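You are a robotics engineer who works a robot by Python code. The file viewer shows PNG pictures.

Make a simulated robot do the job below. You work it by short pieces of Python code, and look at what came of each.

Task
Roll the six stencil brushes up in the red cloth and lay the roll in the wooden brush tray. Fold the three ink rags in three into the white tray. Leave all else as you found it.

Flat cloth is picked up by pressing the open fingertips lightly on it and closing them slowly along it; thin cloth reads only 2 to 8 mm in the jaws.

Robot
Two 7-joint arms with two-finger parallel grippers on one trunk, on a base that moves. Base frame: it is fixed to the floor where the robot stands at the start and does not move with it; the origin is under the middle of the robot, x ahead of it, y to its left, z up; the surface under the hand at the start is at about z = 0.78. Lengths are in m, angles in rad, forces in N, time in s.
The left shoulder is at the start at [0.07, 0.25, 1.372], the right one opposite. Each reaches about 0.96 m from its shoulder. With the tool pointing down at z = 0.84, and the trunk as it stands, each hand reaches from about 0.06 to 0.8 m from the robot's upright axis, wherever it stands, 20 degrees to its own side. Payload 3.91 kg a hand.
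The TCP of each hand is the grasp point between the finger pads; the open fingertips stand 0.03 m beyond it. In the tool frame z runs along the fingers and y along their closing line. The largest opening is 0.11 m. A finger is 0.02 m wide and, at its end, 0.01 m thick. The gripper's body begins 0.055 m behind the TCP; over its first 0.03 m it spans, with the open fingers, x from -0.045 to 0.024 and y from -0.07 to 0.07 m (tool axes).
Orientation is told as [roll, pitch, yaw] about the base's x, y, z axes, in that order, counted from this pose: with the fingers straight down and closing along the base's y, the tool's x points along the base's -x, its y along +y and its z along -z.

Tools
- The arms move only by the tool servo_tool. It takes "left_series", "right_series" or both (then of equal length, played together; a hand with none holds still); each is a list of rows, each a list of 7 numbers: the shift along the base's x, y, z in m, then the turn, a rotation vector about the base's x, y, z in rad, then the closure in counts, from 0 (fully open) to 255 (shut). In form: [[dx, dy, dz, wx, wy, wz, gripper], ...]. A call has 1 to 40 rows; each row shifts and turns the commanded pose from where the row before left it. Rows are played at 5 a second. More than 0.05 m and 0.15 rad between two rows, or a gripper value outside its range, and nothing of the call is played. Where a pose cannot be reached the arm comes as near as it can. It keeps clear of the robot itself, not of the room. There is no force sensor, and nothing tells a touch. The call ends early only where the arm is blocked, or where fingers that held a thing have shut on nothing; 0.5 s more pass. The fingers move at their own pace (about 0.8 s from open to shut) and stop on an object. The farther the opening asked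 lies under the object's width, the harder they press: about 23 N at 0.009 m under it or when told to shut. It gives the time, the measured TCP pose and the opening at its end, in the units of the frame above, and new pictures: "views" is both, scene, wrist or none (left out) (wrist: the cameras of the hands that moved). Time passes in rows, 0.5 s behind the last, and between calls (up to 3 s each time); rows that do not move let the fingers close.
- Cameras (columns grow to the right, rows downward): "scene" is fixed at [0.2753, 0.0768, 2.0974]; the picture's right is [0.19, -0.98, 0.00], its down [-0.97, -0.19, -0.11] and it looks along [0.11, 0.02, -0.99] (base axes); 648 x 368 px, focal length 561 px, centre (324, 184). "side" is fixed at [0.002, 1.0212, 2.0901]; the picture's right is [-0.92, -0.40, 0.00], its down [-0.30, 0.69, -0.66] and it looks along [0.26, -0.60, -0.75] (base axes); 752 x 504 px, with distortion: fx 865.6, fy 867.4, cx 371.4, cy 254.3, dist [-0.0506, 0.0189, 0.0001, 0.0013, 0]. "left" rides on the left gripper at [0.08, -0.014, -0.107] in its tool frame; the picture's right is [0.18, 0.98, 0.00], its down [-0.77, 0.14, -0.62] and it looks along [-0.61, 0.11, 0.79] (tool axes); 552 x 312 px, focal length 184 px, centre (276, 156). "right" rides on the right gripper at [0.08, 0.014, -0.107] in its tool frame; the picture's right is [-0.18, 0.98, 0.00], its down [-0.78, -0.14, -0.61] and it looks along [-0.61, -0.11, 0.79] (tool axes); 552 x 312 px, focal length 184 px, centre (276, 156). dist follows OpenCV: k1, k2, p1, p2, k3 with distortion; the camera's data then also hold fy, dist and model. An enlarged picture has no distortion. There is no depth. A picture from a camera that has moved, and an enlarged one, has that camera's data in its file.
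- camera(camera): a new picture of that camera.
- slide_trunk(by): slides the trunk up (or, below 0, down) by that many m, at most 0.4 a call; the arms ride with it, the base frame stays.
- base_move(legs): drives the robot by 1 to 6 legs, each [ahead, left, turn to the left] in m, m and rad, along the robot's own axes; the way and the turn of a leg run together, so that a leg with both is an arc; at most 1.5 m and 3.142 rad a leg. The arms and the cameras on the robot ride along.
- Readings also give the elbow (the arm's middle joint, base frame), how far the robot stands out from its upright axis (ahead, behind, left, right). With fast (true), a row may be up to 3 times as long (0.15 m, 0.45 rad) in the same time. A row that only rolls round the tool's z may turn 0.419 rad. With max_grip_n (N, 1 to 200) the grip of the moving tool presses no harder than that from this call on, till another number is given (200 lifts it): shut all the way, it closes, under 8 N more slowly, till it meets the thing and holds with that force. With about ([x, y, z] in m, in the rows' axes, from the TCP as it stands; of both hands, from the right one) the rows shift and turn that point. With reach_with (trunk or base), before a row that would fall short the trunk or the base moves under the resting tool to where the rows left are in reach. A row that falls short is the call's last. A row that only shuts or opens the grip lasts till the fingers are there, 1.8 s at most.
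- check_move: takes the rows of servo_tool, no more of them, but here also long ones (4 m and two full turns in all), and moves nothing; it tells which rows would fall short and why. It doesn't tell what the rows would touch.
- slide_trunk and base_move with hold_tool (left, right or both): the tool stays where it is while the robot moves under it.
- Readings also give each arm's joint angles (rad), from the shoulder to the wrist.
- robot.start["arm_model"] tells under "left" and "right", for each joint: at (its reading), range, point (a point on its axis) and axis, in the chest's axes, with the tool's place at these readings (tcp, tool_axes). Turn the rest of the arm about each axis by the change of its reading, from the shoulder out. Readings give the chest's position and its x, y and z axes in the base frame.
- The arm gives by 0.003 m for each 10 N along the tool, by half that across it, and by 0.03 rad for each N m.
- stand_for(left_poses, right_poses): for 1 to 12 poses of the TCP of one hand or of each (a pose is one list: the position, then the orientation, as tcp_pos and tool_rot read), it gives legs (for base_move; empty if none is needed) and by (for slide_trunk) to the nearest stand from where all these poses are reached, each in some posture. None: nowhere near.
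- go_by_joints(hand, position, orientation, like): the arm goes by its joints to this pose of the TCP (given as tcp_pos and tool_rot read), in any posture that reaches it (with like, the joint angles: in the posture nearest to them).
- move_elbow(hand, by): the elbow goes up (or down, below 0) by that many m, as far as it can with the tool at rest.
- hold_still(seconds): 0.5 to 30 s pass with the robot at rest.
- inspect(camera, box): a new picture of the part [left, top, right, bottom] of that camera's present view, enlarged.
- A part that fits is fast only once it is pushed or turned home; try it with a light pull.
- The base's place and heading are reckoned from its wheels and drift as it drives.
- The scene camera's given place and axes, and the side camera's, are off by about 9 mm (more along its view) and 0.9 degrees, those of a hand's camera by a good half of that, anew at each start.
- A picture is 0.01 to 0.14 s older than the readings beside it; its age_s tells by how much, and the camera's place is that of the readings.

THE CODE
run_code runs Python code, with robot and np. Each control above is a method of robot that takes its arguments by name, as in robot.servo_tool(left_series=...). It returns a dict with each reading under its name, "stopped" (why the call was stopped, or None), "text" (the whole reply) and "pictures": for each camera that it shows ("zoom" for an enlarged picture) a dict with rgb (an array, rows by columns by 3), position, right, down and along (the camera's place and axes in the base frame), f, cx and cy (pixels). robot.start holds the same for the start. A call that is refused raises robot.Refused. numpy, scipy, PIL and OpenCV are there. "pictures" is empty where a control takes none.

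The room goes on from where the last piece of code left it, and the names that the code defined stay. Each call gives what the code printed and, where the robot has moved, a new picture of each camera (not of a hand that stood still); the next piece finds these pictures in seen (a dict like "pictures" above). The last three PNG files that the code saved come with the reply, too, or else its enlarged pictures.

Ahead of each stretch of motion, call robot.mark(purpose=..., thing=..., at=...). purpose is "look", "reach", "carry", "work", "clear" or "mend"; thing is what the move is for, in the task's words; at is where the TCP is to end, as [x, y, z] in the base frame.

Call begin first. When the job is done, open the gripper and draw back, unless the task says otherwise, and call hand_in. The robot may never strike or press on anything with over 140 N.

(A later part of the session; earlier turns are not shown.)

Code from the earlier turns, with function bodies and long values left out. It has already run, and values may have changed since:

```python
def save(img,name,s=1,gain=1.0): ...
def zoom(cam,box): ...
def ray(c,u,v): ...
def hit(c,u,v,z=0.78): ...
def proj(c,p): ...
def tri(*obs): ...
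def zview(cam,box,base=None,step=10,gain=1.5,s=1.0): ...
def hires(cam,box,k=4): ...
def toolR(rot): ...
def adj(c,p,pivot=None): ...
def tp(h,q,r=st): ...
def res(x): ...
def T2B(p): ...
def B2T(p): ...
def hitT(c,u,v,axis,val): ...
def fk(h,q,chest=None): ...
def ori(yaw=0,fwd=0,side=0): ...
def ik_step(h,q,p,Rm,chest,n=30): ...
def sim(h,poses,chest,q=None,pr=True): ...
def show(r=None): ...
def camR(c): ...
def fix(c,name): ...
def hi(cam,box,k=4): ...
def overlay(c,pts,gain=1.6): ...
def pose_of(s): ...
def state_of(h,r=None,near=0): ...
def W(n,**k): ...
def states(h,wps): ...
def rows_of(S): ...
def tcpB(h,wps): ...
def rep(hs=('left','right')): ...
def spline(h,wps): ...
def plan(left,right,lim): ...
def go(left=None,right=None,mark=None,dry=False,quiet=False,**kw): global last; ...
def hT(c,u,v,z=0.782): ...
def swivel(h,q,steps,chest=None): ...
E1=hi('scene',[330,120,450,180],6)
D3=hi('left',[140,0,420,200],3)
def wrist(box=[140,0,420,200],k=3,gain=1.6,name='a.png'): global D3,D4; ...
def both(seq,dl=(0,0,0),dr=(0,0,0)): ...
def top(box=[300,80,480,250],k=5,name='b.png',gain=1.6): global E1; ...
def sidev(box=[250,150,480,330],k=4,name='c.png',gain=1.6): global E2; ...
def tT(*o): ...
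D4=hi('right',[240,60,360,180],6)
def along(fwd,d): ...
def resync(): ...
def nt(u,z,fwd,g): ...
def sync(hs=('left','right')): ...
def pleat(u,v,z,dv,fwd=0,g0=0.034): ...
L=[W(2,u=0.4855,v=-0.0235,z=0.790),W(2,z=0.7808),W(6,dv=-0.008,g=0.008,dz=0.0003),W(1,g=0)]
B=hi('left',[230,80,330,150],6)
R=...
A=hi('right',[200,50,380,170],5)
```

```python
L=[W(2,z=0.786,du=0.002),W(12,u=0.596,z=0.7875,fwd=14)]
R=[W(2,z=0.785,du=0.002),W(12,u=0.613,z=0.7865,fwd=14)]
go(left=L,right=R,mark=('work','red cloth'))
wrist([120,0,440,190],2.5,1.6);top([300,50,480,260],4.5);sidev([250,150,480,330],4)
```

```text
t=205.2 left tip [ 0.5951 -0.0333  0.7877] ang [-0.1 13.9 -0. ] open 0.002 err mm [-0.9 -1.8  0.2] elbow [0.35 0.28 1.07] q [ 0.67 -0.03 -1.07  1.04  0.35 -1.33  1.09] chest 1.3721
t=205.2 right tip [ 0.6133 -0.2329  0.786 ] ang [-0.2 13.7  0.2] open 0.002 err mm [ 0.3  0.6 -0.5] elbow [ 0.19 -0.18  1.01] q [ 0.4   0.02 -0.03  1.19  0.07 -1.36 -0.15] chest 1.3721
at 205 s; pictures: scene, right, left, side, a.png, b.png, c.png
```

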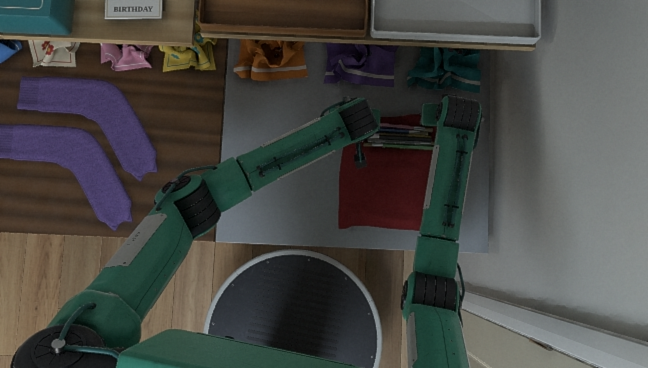

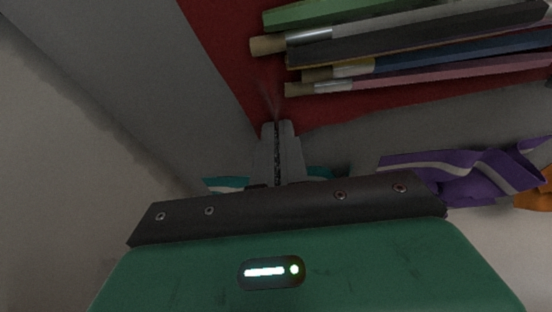

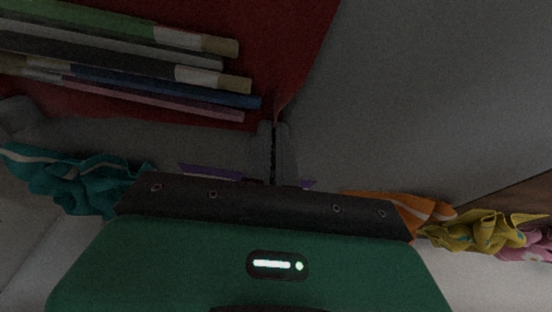

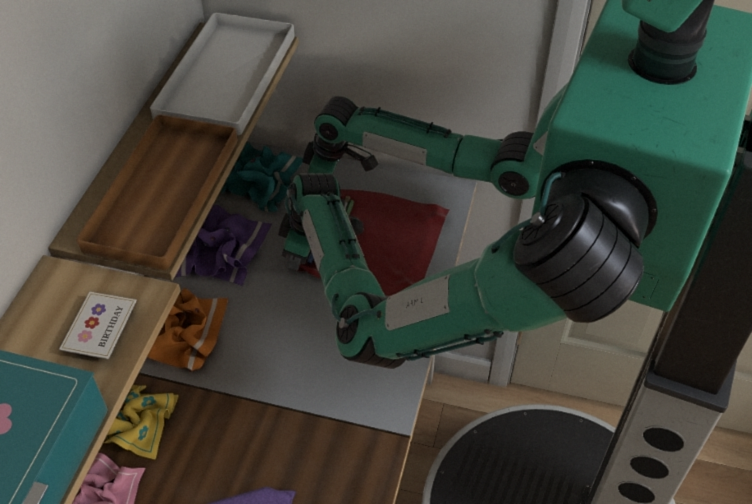

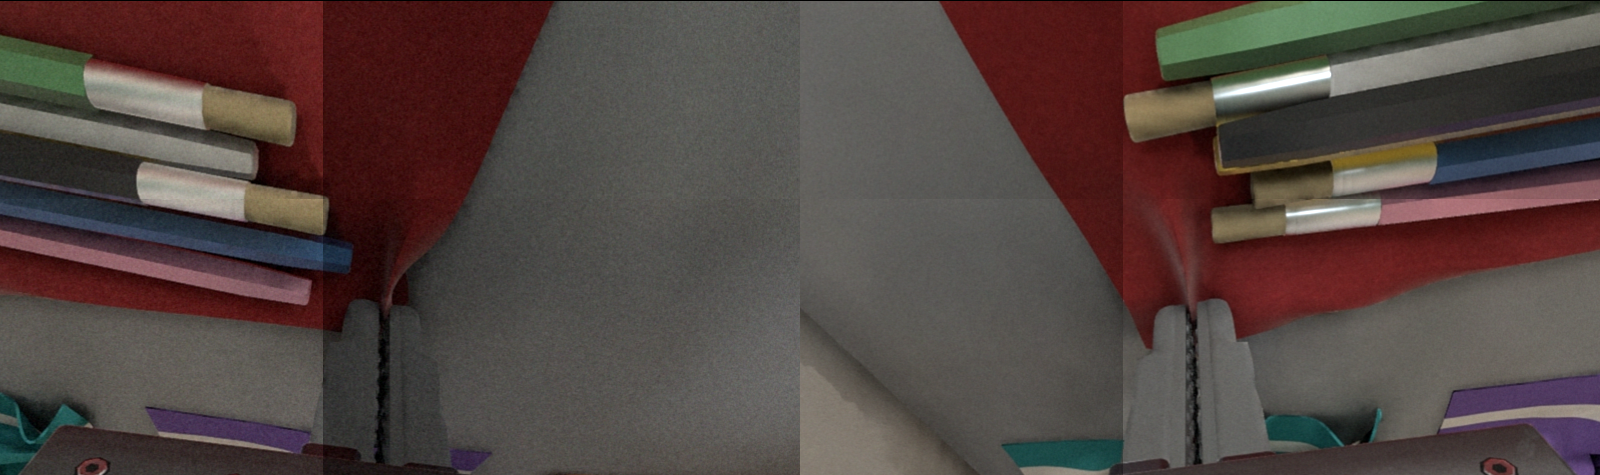

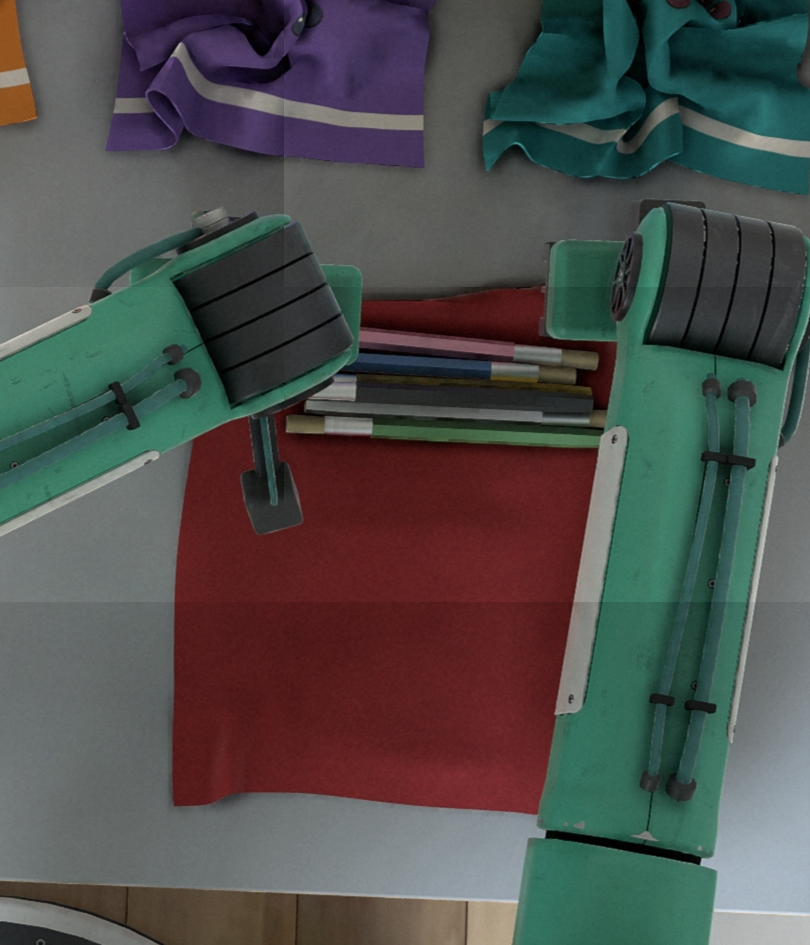

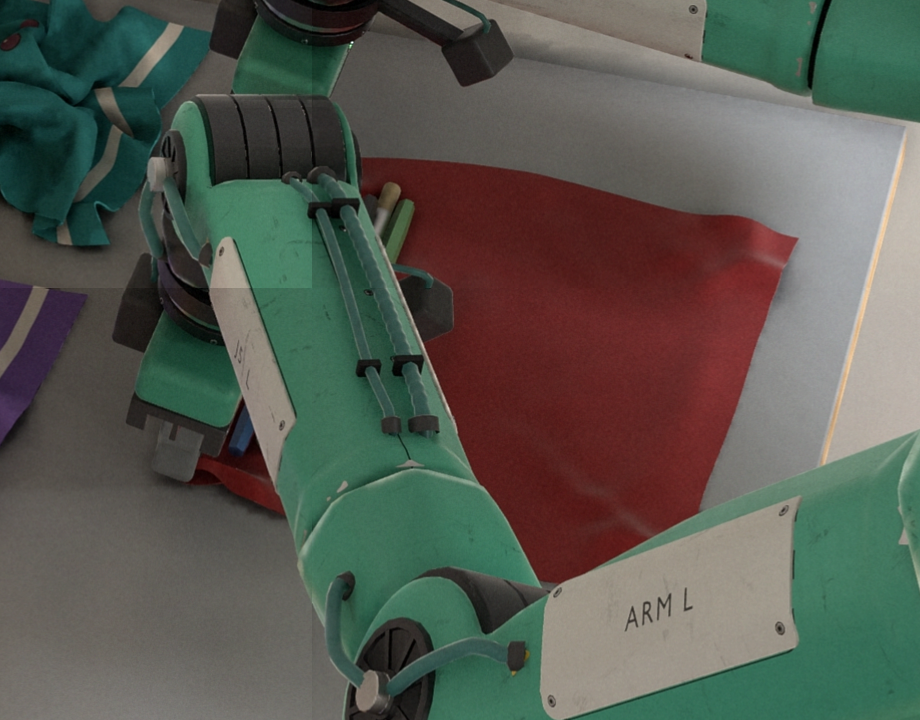

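```python
for n,p,z in [('pinkR',(598,360),0.788),('pink mid',(365,337),0.788),('blueR',(576,375),0.788),('blackR',(592,403),0.798),('greenL',(287,424),0.788),('greenR',(600,441),0.788),('edge',(365,300),0.784),('edge',(480,290),0.784),('edge',(540,287),0.784),('nearL',(174,805),0.782),('near',(280,792),0.782),('near',(535,812),0.782),('side',(177,560),0.782),('side',(190,450),0.782)]:
    print(n,hT(E1,*p,z))
print('side cam',hT(E2,798,238,0.783),hT(E2,700,513,0.783),hT(E2,520,170,0.782),hT(E2,380,158,0.782))
w=D3['rgb'].shape[1]
for n,p,z in [('pink',(310,292),0.788),('blue',(352,258),0.788),('black',(327,215),0.798),('white',(257,160),0.788),('green',(296,123),0.788),('fold',(340,331),0.785),('fold',(20,292),0.784)]: print('L',n,hT(D3,*p,z))
for n,p,z in [('pink',(1213,226),0.788),('blue',(1253,190),0.788),('black',(1220,142),0.798),('white',(1125,118),0.788),('green',(1158,55),0.788),('edge',(1240,338),0.785),('edge',(1590,250),0.784)]: print('R',n,hT(D4,p[0]-w,p[1],z))
```

```text
pinkR [ 0.5742 -0.2228  0.788 ]
pink mid [ 0.582  -0.0998  0.788 ]
blueR [ 0.5657 -0.2113  0.788 ]
blackR [ 0.5489 -0.2181  0.798 ]
greenL [ 0.5339 -0.06    0.788 ]
greenR [ 0.5309 -0.2244  0.788 ]
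edge [ 0.603  -0.0997  0.784 ]
edge [ 0.6107 -0.1605  0.784 ]
edge [ 0.6135 -0.1923  0.784 ]
nearL [ 0.3324 -0.0076  0.782 ]
near [ 0.3411 -0.0623  0.782 ]
near [ 0.3357 -0.1946  0.782 ]
side [ 0.4605 -0.0048  0.782 ]
side [ 0.5193 -0.0097  0.782 ]
side cam [ 0.3292 -0.2576  0.783 ] [ 0.3401 -0.0625  0.783 ] [ 0.4826 -0.2716  0.782 ] [ 0.5574 -0.262   0.782 ]
L pink [ 0.5844 -0.0578  0.788 ]
L blue [ 0.5687 -0.0459  0.788 ]
L black [ 0.5496 -0.0533  0.798 ]
L white [ 0.5443 -0.0724  0.788 ]
L green [ 0.5337 -0.0628  0.788 ]
L fold [ 0.603  -0.0469  0.785 ]
L fold [ 0.6086 -0.1571  0.784 ]
R pink [ 0.5746 -0.222   0.788 ]
R blue [ 0.5666 -0.2107  0.788 ]
R black [ 0.549  -0.2177  0.798 ]
R white [ 0.5443 -0.2376  0.788 ]
R green [ 0.5342 -0.2277  0.788 ]
R edge [ 0.6218 -0.2187  0.785 ]
R edge [ 0.6084 -0.1103  0.784 ]
at 205 s; pictures: none, as the robot has not moved
```

```python
def cw(n,cu,cz,f,**k):
    a=np.radians(f);return W(n,u=cu+0.01*np.cos(a),z=cz+0.01*np.sin(a),fwd=f,**k)
L=[cw(3,0.584,0.794,24),cw(3,0.576,0.804,33),cw(4,0.556,0.811,42)]
R=[cw(3,0.593,0.801,24),cw(3,0.571,0.812,33),cw(4,0.541,0.813,42)]
go(left=L,right=R,mark=('work','red cloth'))
wrist([120,0,440,190],2.5,1.6);top([300,70,480,200],5);sidev([280,170,420,300],6)
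```

```text
t=207.7 left tip [ 0.5625 -0.0333  0.8178] ang [ 0.  41.9 -0.2] open 0.002 err mm [-0.9 -1.8  0.1] elbow [0.32 0.32 1.04] q [ 0.56  0.07 -1.29  1.34 -0.17 -1.34  1.47] chest 1.3717
t=207.7 right tip [ 0.5492 -0.2328  0.8206] ang [-0.1 41.7  0.5] open 0.002 err mm [0.7 0.7 0.9] elbow [ 0.04 -0.16  0.97] q [ 0.    0.04  0.03  1.66  0.21 -0.95 -0.24] chest 1.3717
at 208 s; pictures: scene, right, left, side, a.png, b.png, c.png
```

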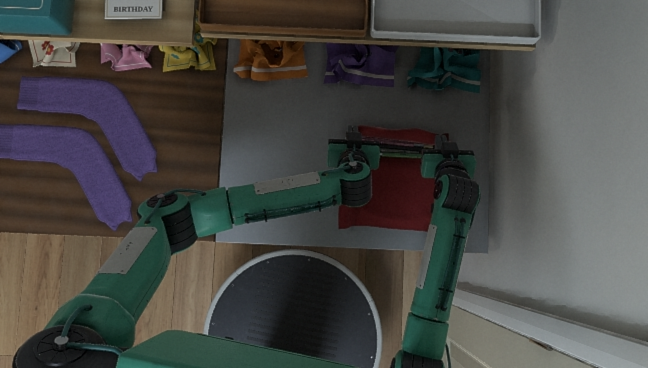

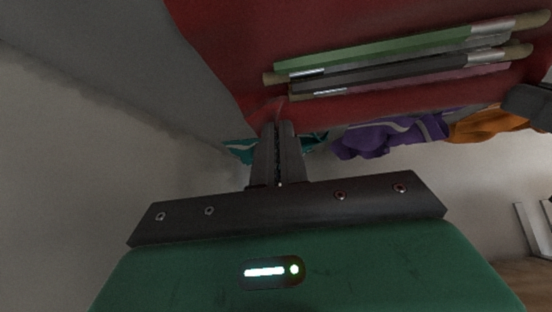

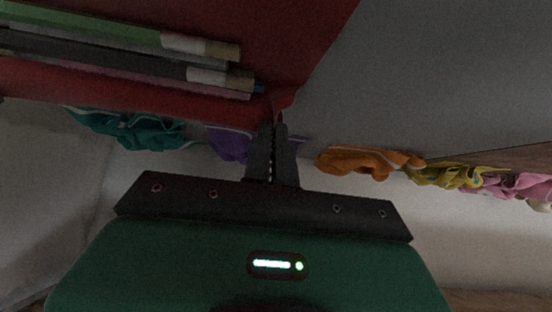

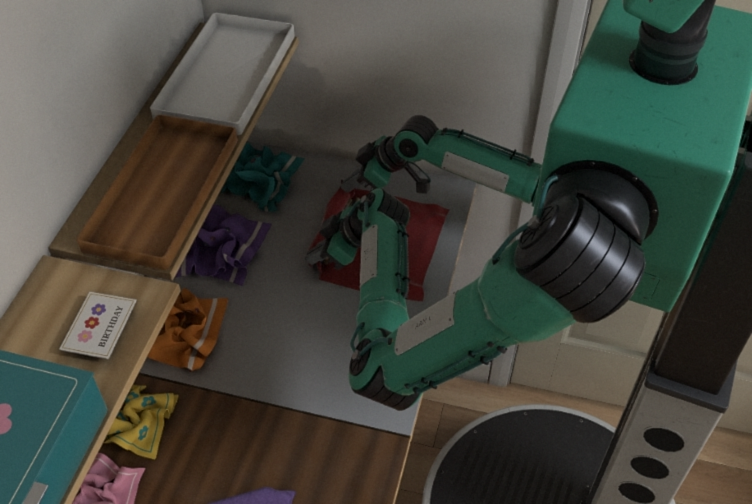

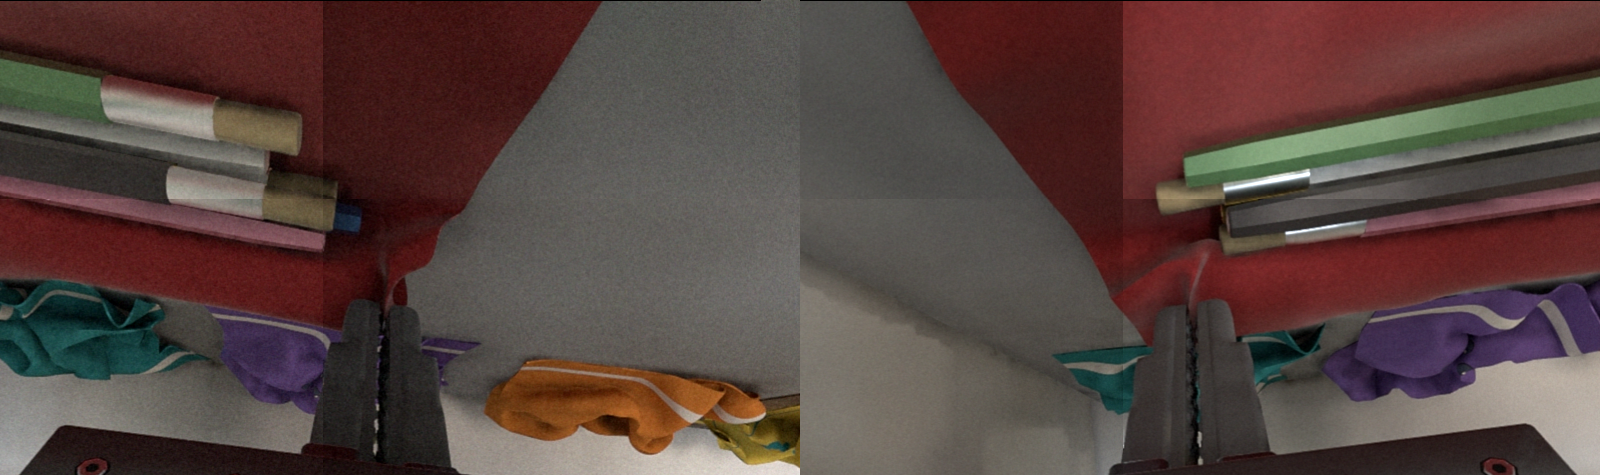

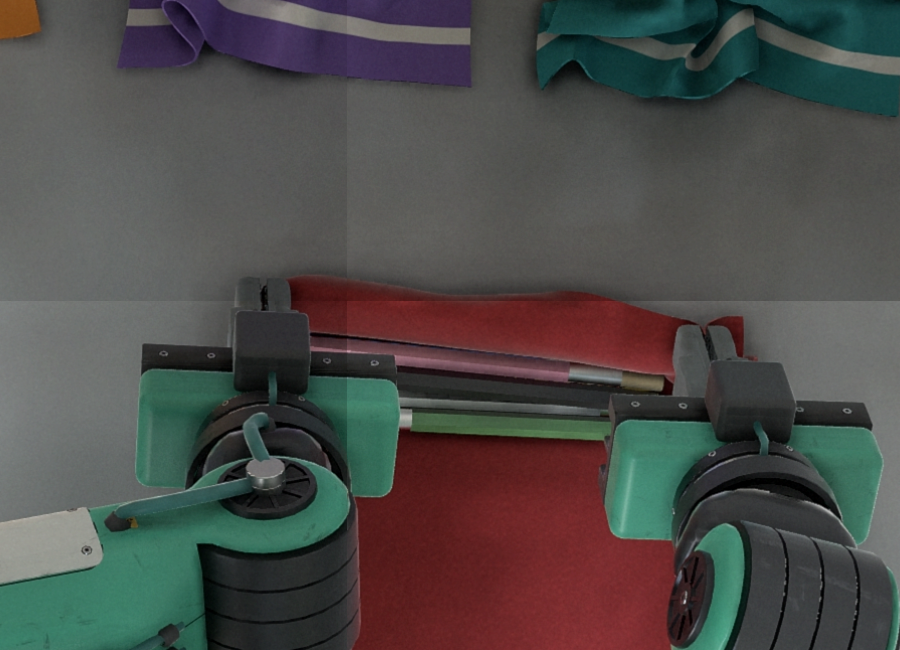

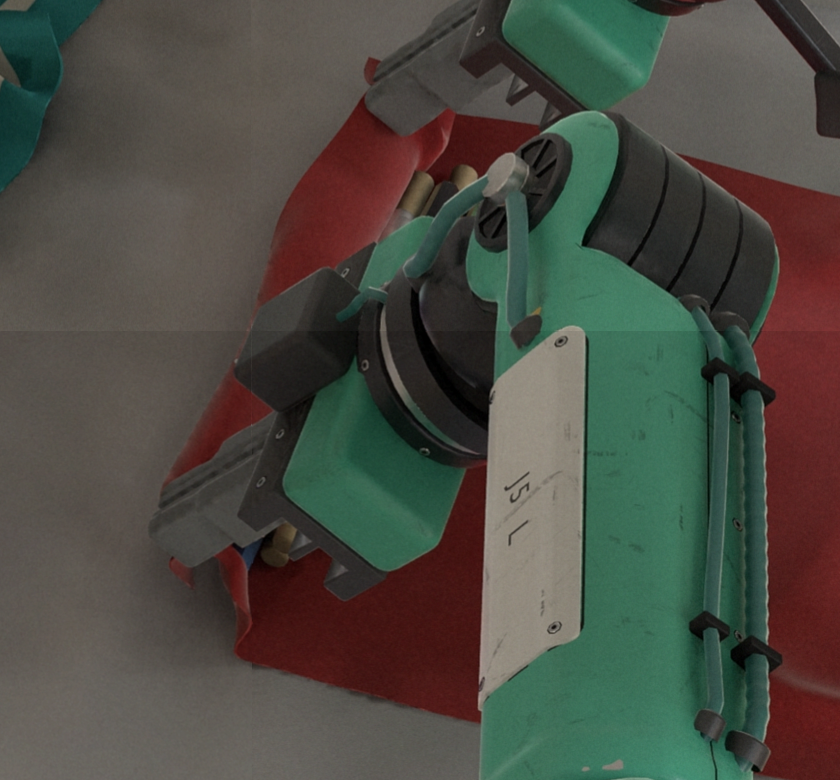

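```python
w=D3['rgb'].shape[1]
print('green L',tT((D3,301,133),(D4,w+0,0)) if False else hT(D3,301,133,0.788),'green R',hT(D4,1186-w,170,0.788))
print('scene green',hT(E1,412,421,0.788),hT(E1,605,430,0.788))
print('pink R',tT((E1,663,383),(D4,1222-w,242)),'pink L',hT(D3,325,238,0.798),hT(E1,312,345,0.798))
print('black L',hT(D3,335,212,0.798),'black R',hT(D4,1228-w,220,0.798),'blue L',hT(D3,360,218,0.788),'yellow',hT(D3,335,190,0.788))
print('fold foot L',hT(E2,240,660,0.783),hT(D3,462,212,0.783),'R',hT(D4,1112-w,300,0.783),hT(E2,455,113,0.783))
print('top edge',hT(E1,320,277,0.818),hT(E1,450,296,0.818),hT(E1,580,293,0.818),hT(E1,680,320,0.82))
```

```text
green L [ 0.5135 -0.0621  0.788 ] green R [ 0.5115 -0.227   0.788 ]
scene green [ 0.5116 -0.1046  0.788 ] [ 0.5107 -0.1956  0.788 ]
pink R (array([ 0.5318, -0.2202,  0.8   ]), [0.0002, 0.0002]) pink L [ 0.5453 -0.0551  0.798 ] [ 0.5443 -0.0558  0.798 ]
black L [ 0.5292 -0.0522  0.798 ] black R [ 0.5233 -0.2175  0.798 ] blue L [ 0.5475 -0.0453  0.788 ] yellow [ 0.5347 -0.0535  0.788 ]
fold foot L [ 0.5376 -0.0077  0.783 ] [ 0.5417 -0.0136  0.783 ] R [ 0.6006 -0.2747  0.783 ] [ 0.5352 -0.2687  0.783 ]
top edge [ 0.5723 -0.0574  0.818 ] [ 0.5656 -0.1178  0.818 ] [ 0.5692 -0.178   0.818 ] [ 0.5577 -0.2241  0.82  ]
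at 208 s; pictures: none, as the robot has not moved
```

```python
L=[cw(3,0.536,0.811,44),cw(4,0.513,0.802,46)]
R=[cw(3,0.520,0.811,44),cw(4,0.498,0.797,46)]
go(left=L,right=R,mark=('work','red cloth'))
wrist([120,0,440,190],2.5,1.6);top([300,70,480,200],5);sidev([280,170,420,300],6)
```

```text
t=209.5 left tip [ 0.5182 -0.0331  0.809 ] ang [ 0.2 45.8 -0.3] open 0.002 err mm [-1.7 -1.6 -0.2] elbow [0.29 0.33 1.02] q [ 0.49  0.08 -1.34  1.4  -0.31 -1.38  1.55] chest 1.3719
t=209.5 right tip [ 0.5052 -0.2326  0.8054] ang [-0.1 45.6  0.5] open 0.002 err mm [0.2 0.9 1.2] elbow [-0.02 -0.16  0.97] q [-0.13  0.06  0.03  1.72  0.27 -0.81 -0.27] chest 1.3719
at 210 s; pictures: scene, right, left, side, a.png, b.png, c.png
```

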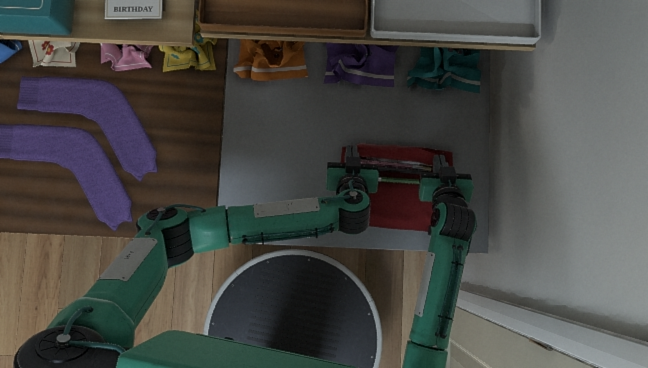

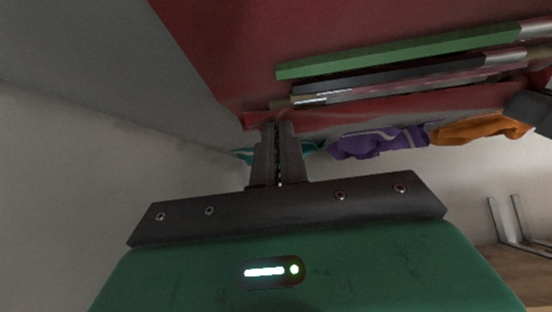

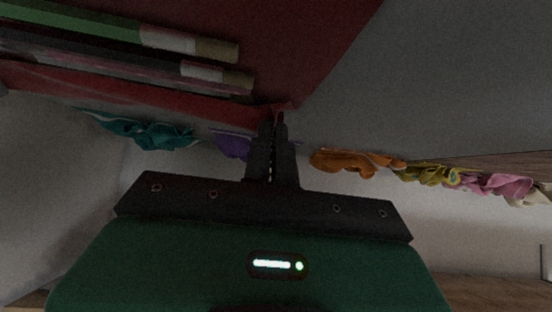

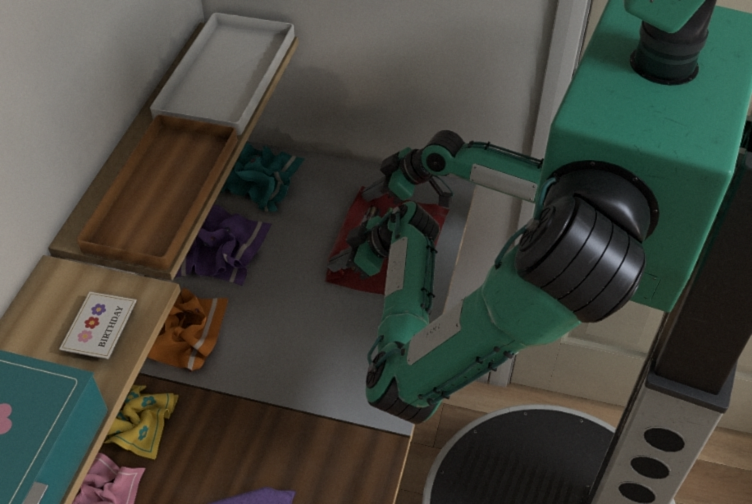

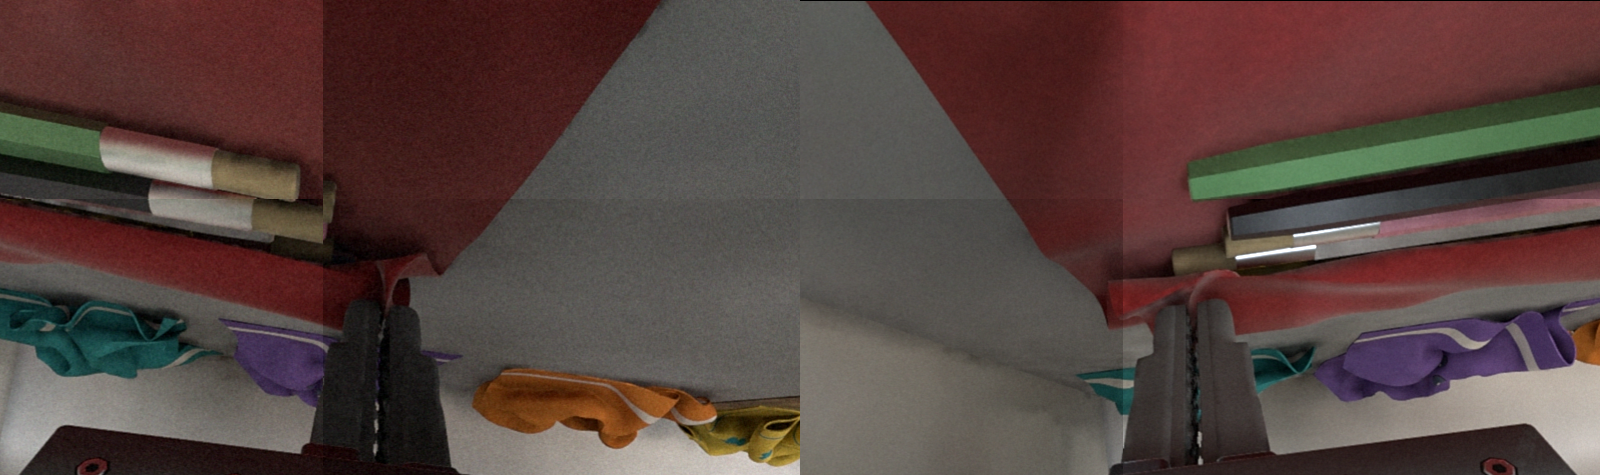

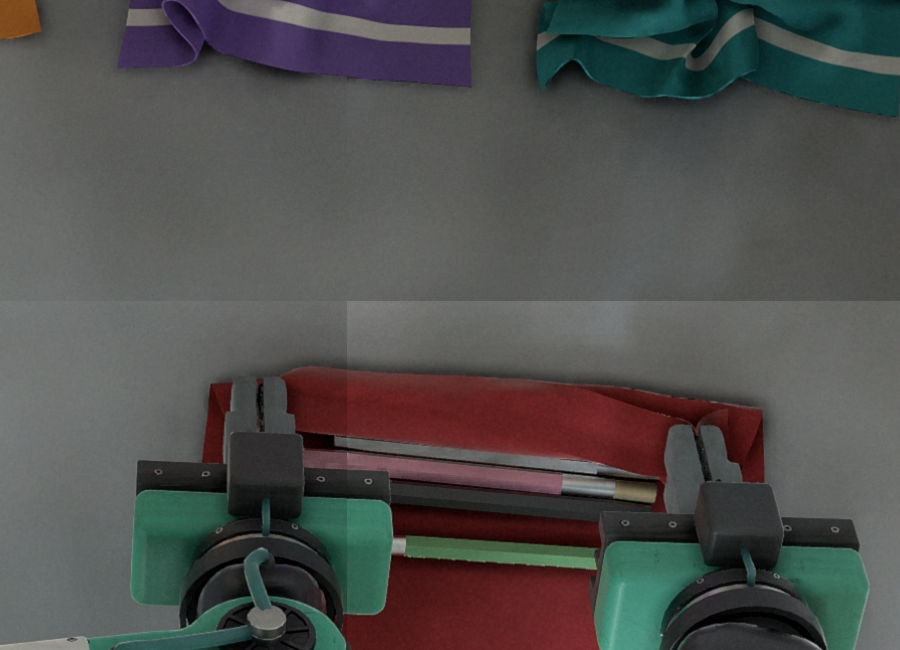

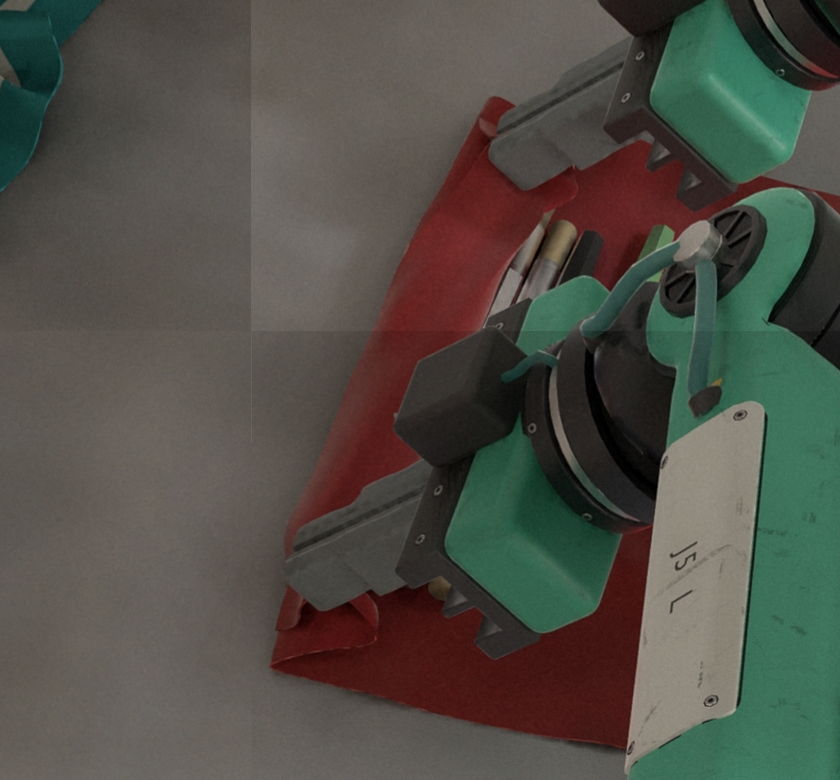

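```python
w=D3['rgb'].shape[1]
print('green L',hT(D3,299,181,0.788),'green R',hT(D4,1190-w,180,0.788),'scene',hT(E1,406,547,0.788),hT(E1,596,559,0.788))
print('black L',hT(D3,325,223,0.788),'black R',hT(D4,1230-w,222,0.788),'scene',hT(E1,392,492,0.788),hT(E1,600,508,0.788))
print('pink R',tT((E1,657,491),(D4,1226-w,242)),hT(E1,657,491,0.788),hT(E1,310,459,0.788))
print('white',hT(D4,1174-w,262,0.788),hT(E1,336,441,0.788),hT(E1,600,467,0.788))
print('fold foot L',hT(E2,271,667,0.783),hT(D3,443,273,0.783),hT(E1,210,384,0.783),'R',hT(D4,1107-w,326,0.783),hT(E2,492,97,0.783),hT(E1,763,408,0.783))
print('flap front',hT(E1,320,433,0.797),hT(E1,500,450,0.797),hT(E1,660,473,0.797),'flap rear',hT(E1,320,367,0.805),hT(E1,500,378,0.805),hT(E1,660,393,0.795))
A=hi('scene',[335,135,465,200],7);save(A['rgb'],'b.png',1,1.9)
A2=hi('side',[315,180,395,295],7);save(A2['rgb'],'c.png',1,1.9)
wrist([130,20,430,150],2.7,2.2)
```

```text
green L [ 0.4723 -0.0607  0.788 ] green R [ 0.4456 -0.225   0.788 ] scene [ 0.4516 -0.1033  0.788 ] [ 0.4492 -0.1924  0.788 ]
black L [ 0.4928 -0.0548  0.788 ] black R [ 0.4681 -0.2172  0.788 ] scene [ 0.4774 -0.096   0.788 ] [ 0.4734 -0.1939  0.788 ]
pink R (array([ 0.4825, -0.2197,  0.787 ]), [0.001, 0.001]) [ 0.4825 -0.2205  0.788 ] [ 0.4917 -0.057   0.788 ]
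white [ 0.4874 -0.2352  0.788 ] [ 0.5007 -0.069   0.788 ] [ 0.4929 -0.1936  0.788 ]
fold foot L [ 0.527  -0.0074  0.783 ] [ 0.5276 -0.0117  0.783 ] [ 0.5268 -0.0089  0.783 ] R [ 0.5604 -0.2786  0.783 ] [ 0.5245 -0.2798  0.783 ] [ 0.5249 -0.2711  0.783 ]
flap front [ 0.5027 -0.0608  0.797 ] [ 0.4977 -0.1452  0.797 ] [ 0.4896 -0.2201  0.797 ] flap rear [ 0.5325 -0.0594  0.805 ] [ 0.5304 -0.1435  0.805 ] [ 0.528 -0.22   0.795]
at 210 s; pictures: b.png, c.png, a.png
```

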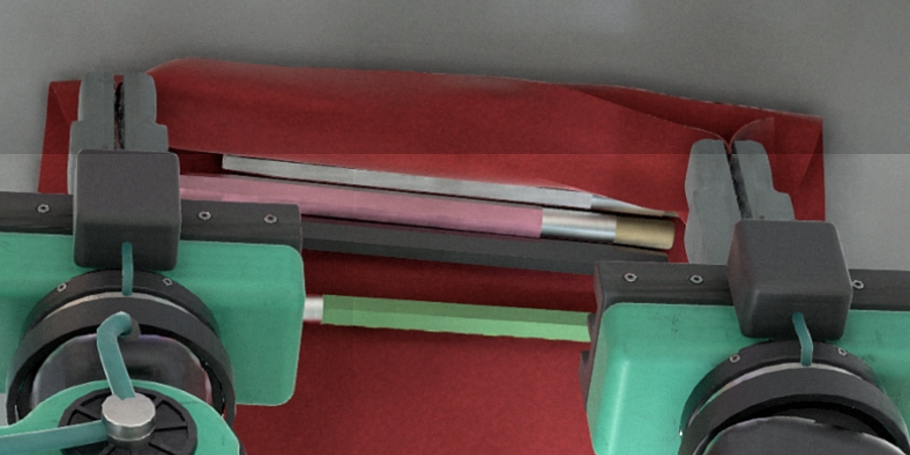

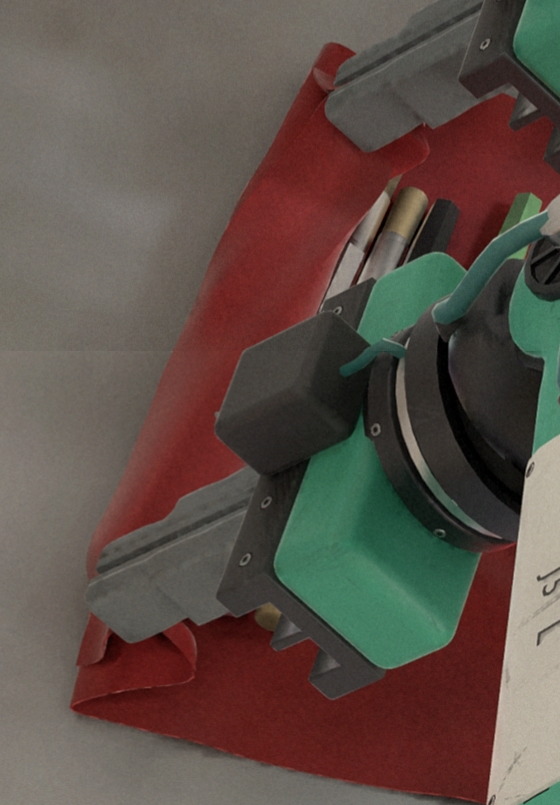

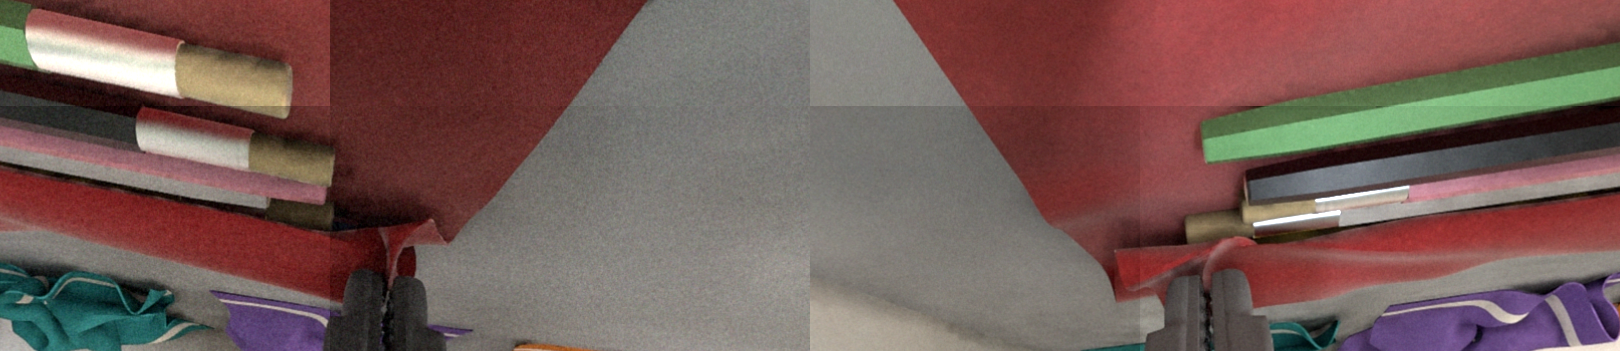

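```python
L=[cw(3,0.530,0.820,46),cw(4,0.567,0.815,46)]
R=[cw(3,0.530,0.828,46),cw(4,0.583,0.821,46)]
go(left=L,right=R,mark=('mend','red cloth'))
wrist([120,0,440,190],2.5,1.6);top([300,70,480,220],5);sidev([280,170,400,300],6)
```

```text
t=211.9 left tip [ 0.5732 -0.0324  0.8227] ang [ 0.2 45.8 -0.3] open 0.002 err mm [-0.8 -0.9  0.5] elbow [0.32 0.32 1.04] q [ 0.56  0.07 -1.3   1.33 -0.24 -1.32  1.5 ] chest 1.3716
t=211.9 right tip [ 0.5901 -0.2335  0.8282] ang [-0.  45.4  0.4] open 0.002 err mm [ 0.1 -0.   0. ] elbow [ 0.07 -0.16  0.97] q [ 0.08  0.03  0.02  1.57  0.22 -0.87 -0.26] chest 1.3716
at 212 s; pictures: scene, right, left, side, a.png, b.png, c.png
```

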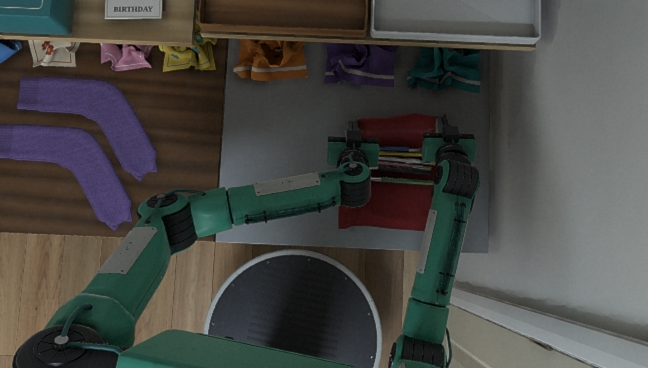

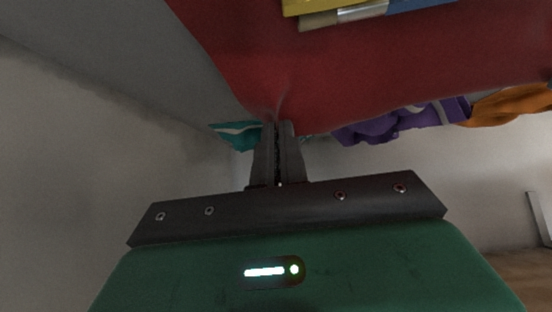

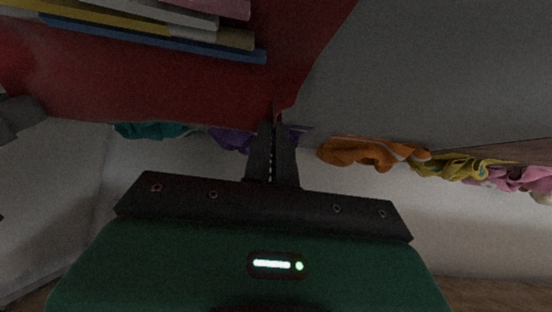

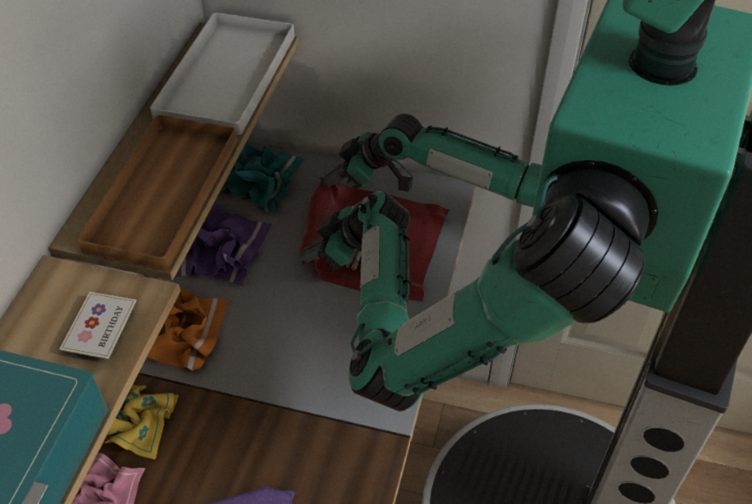

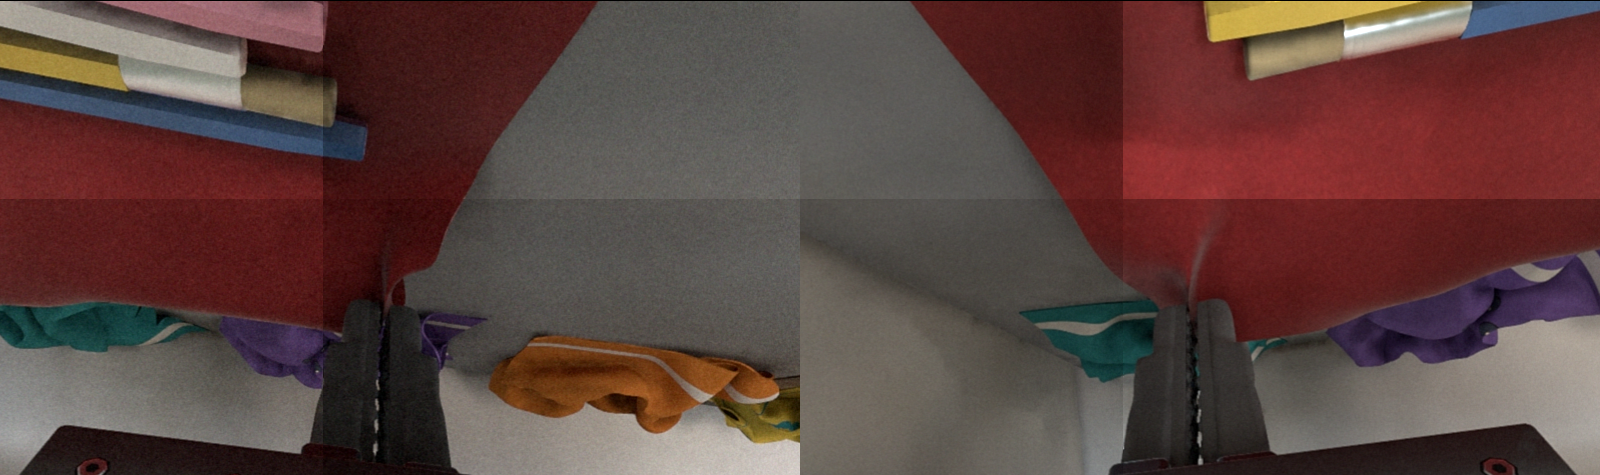

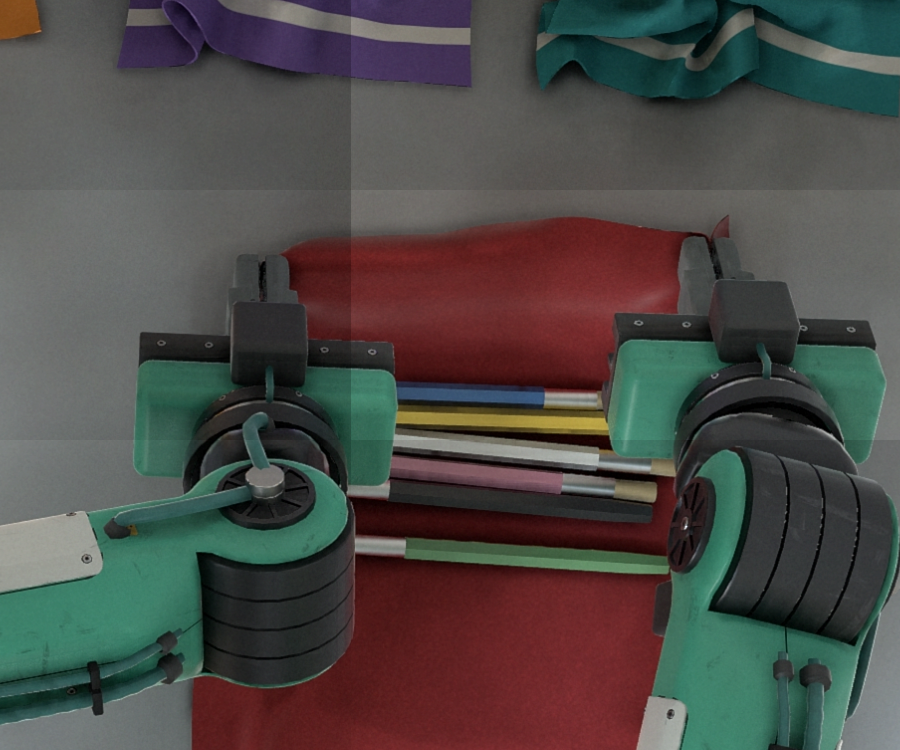

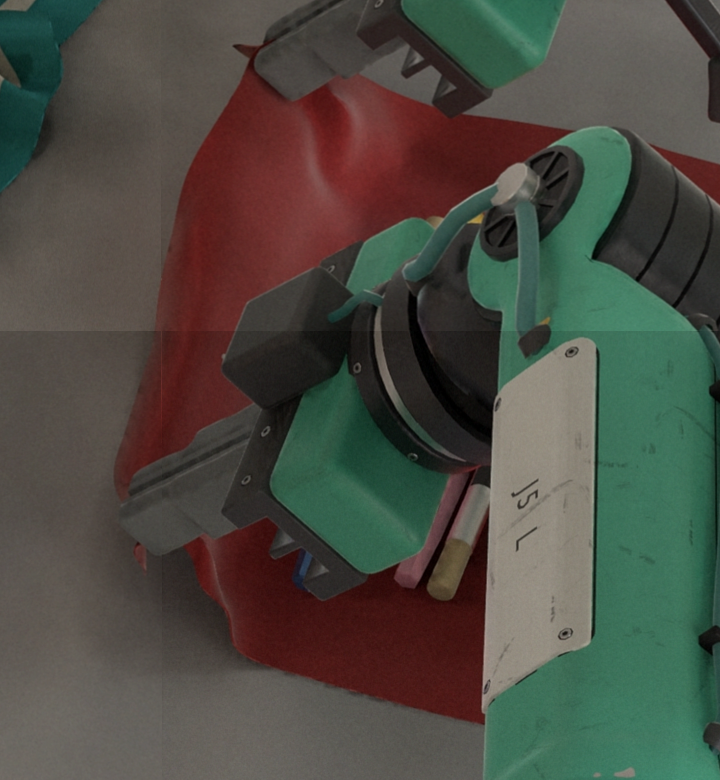

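```python
A=hi('side',[290,235,330,285],12);save(A['rgb'],'c.png',1,2.2)
B=hi('left',[250,85,320,140],10);save(B['rgb'],'a.png',1,2.6)
C=hi('right',[400,70,552,170],6);save(C['rgb'],'b.png',1,2.2)
```

```text
at 212 s; pictures: c.png, a.png, b.png
```

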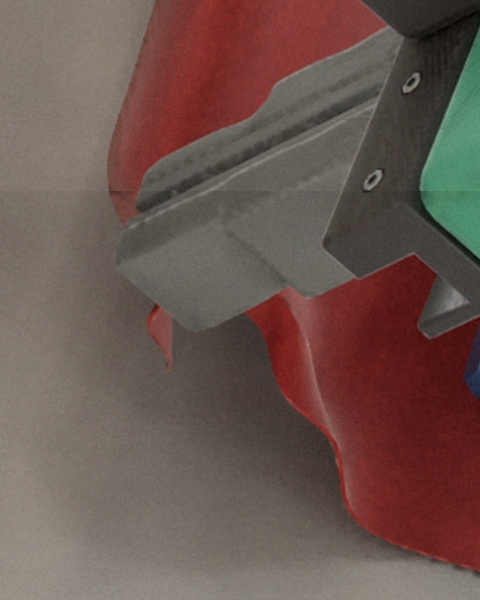

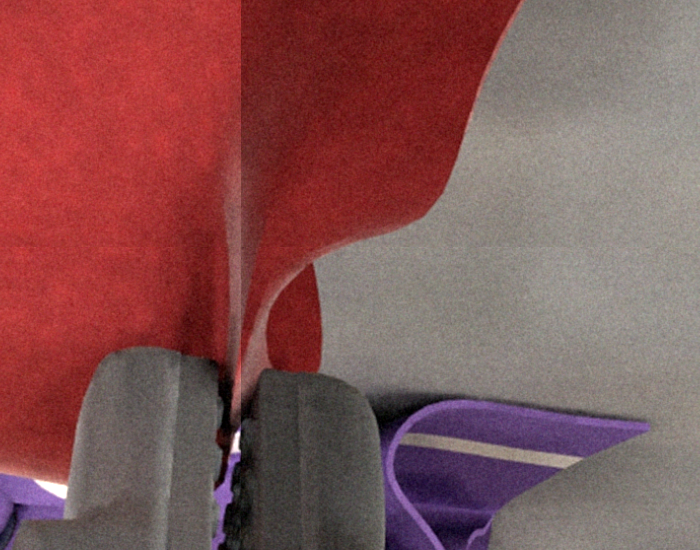

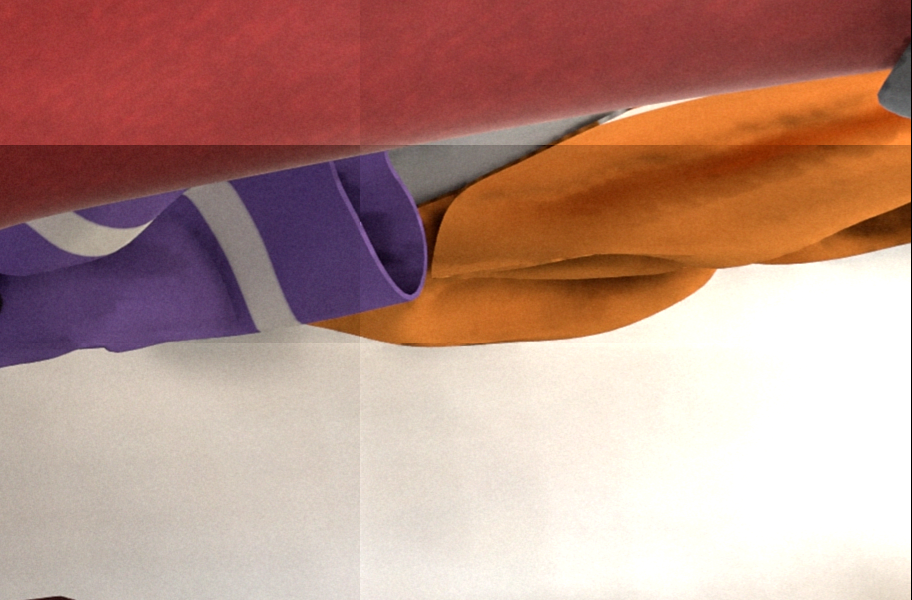

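```python
L=[cw(3,0.594,0.799,46),cw(2,0.593,0.7905,46),cw(3,0.579,0.7845,44),W(3,g=0.03,dv=0.008),W(3,dz=0.035,du=-0.005,g=0.04,fwd=36),W(9,u=0.51,v=-0.05,z=0.845,yaw=-72,fwd=5,g=0.09),W(4,u=0.487,v=-0.081,z=0.825,yaw=-90,fwd=0,g=0.106)]
R=[cw(3,0.609,0.799,46),cw(2,0.608,0.790,46),cw(3,0.601,0.784,44),W(3,g=0.034,dv=-0.004),W(3,dz=0.035,du=-0.005,g=0.04,fwd=36),W(9,u=0.515,v=-0.225,z=0.845,yaw=72,fwd=5,g=0.09),W(4,u=0.487,v=-0.199,z=0.825,yaw=90,fwd=0,g=0.106)]
go(left=L,right=R,dry=True)
```

```text
CHECK: 29 rows every row is in reach {'left': (array([ 0.84, -0.02, -1.41,  1.18,  0.84, -1.43, -0.21]), np.float64(0.0), np.float64(0.272)), 'right': (array([ 0.32,  0.36, -0.49,  1.57,  0.46, -1.69, -1.28]), np.float64(0.0), np.float64(-0.297))}
at 212 s; pictures: scene, side
```

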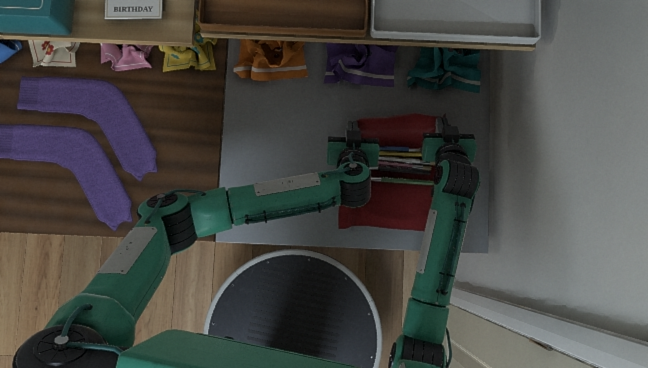

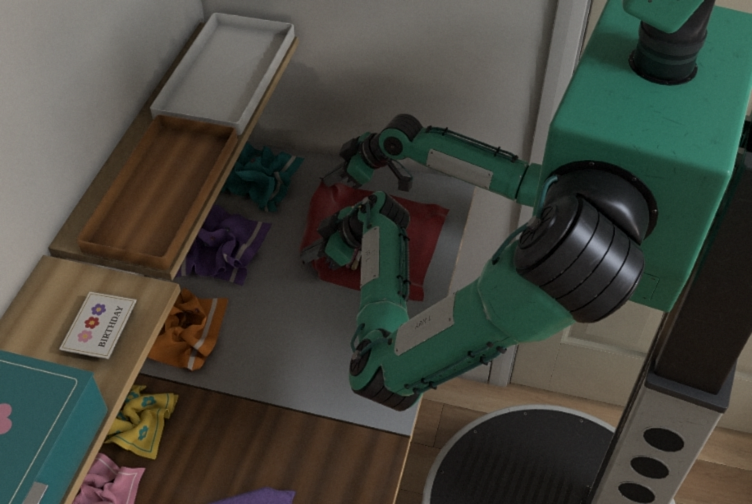

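```python
go(left=L[:3],right=R[:3],mark=('mend','red cloth'))
top([320,90,480,200],6);sidev([280,180,380,300],7)
```

```text
t=213.9 left tip [ 0.5856 -0.0331  0.7932] ang [ 0.3 44.  -0.1] open 0.002 err mm [-0.6 -1.6  1.8] elbow [0.32 0.31 1.04] q [ 0.57  0.04 -1.29  1.22 -0.22 -1.24  1.51] chest 1.3717
t=213.9 right tip [ 0.609  -0.2331  0.7918] ang [-0.2 43.9  0.3] open 0.002 err mm [0.8 0.4 0.8] elbow [ 0.09 -0.16  0.98] q [ 0.14  0.02  0.02  1.42  0.21 -0.8  -0.26] chest 1.3717
at 214 s; pictures: scene, right, left, side, b.png, c.png
```

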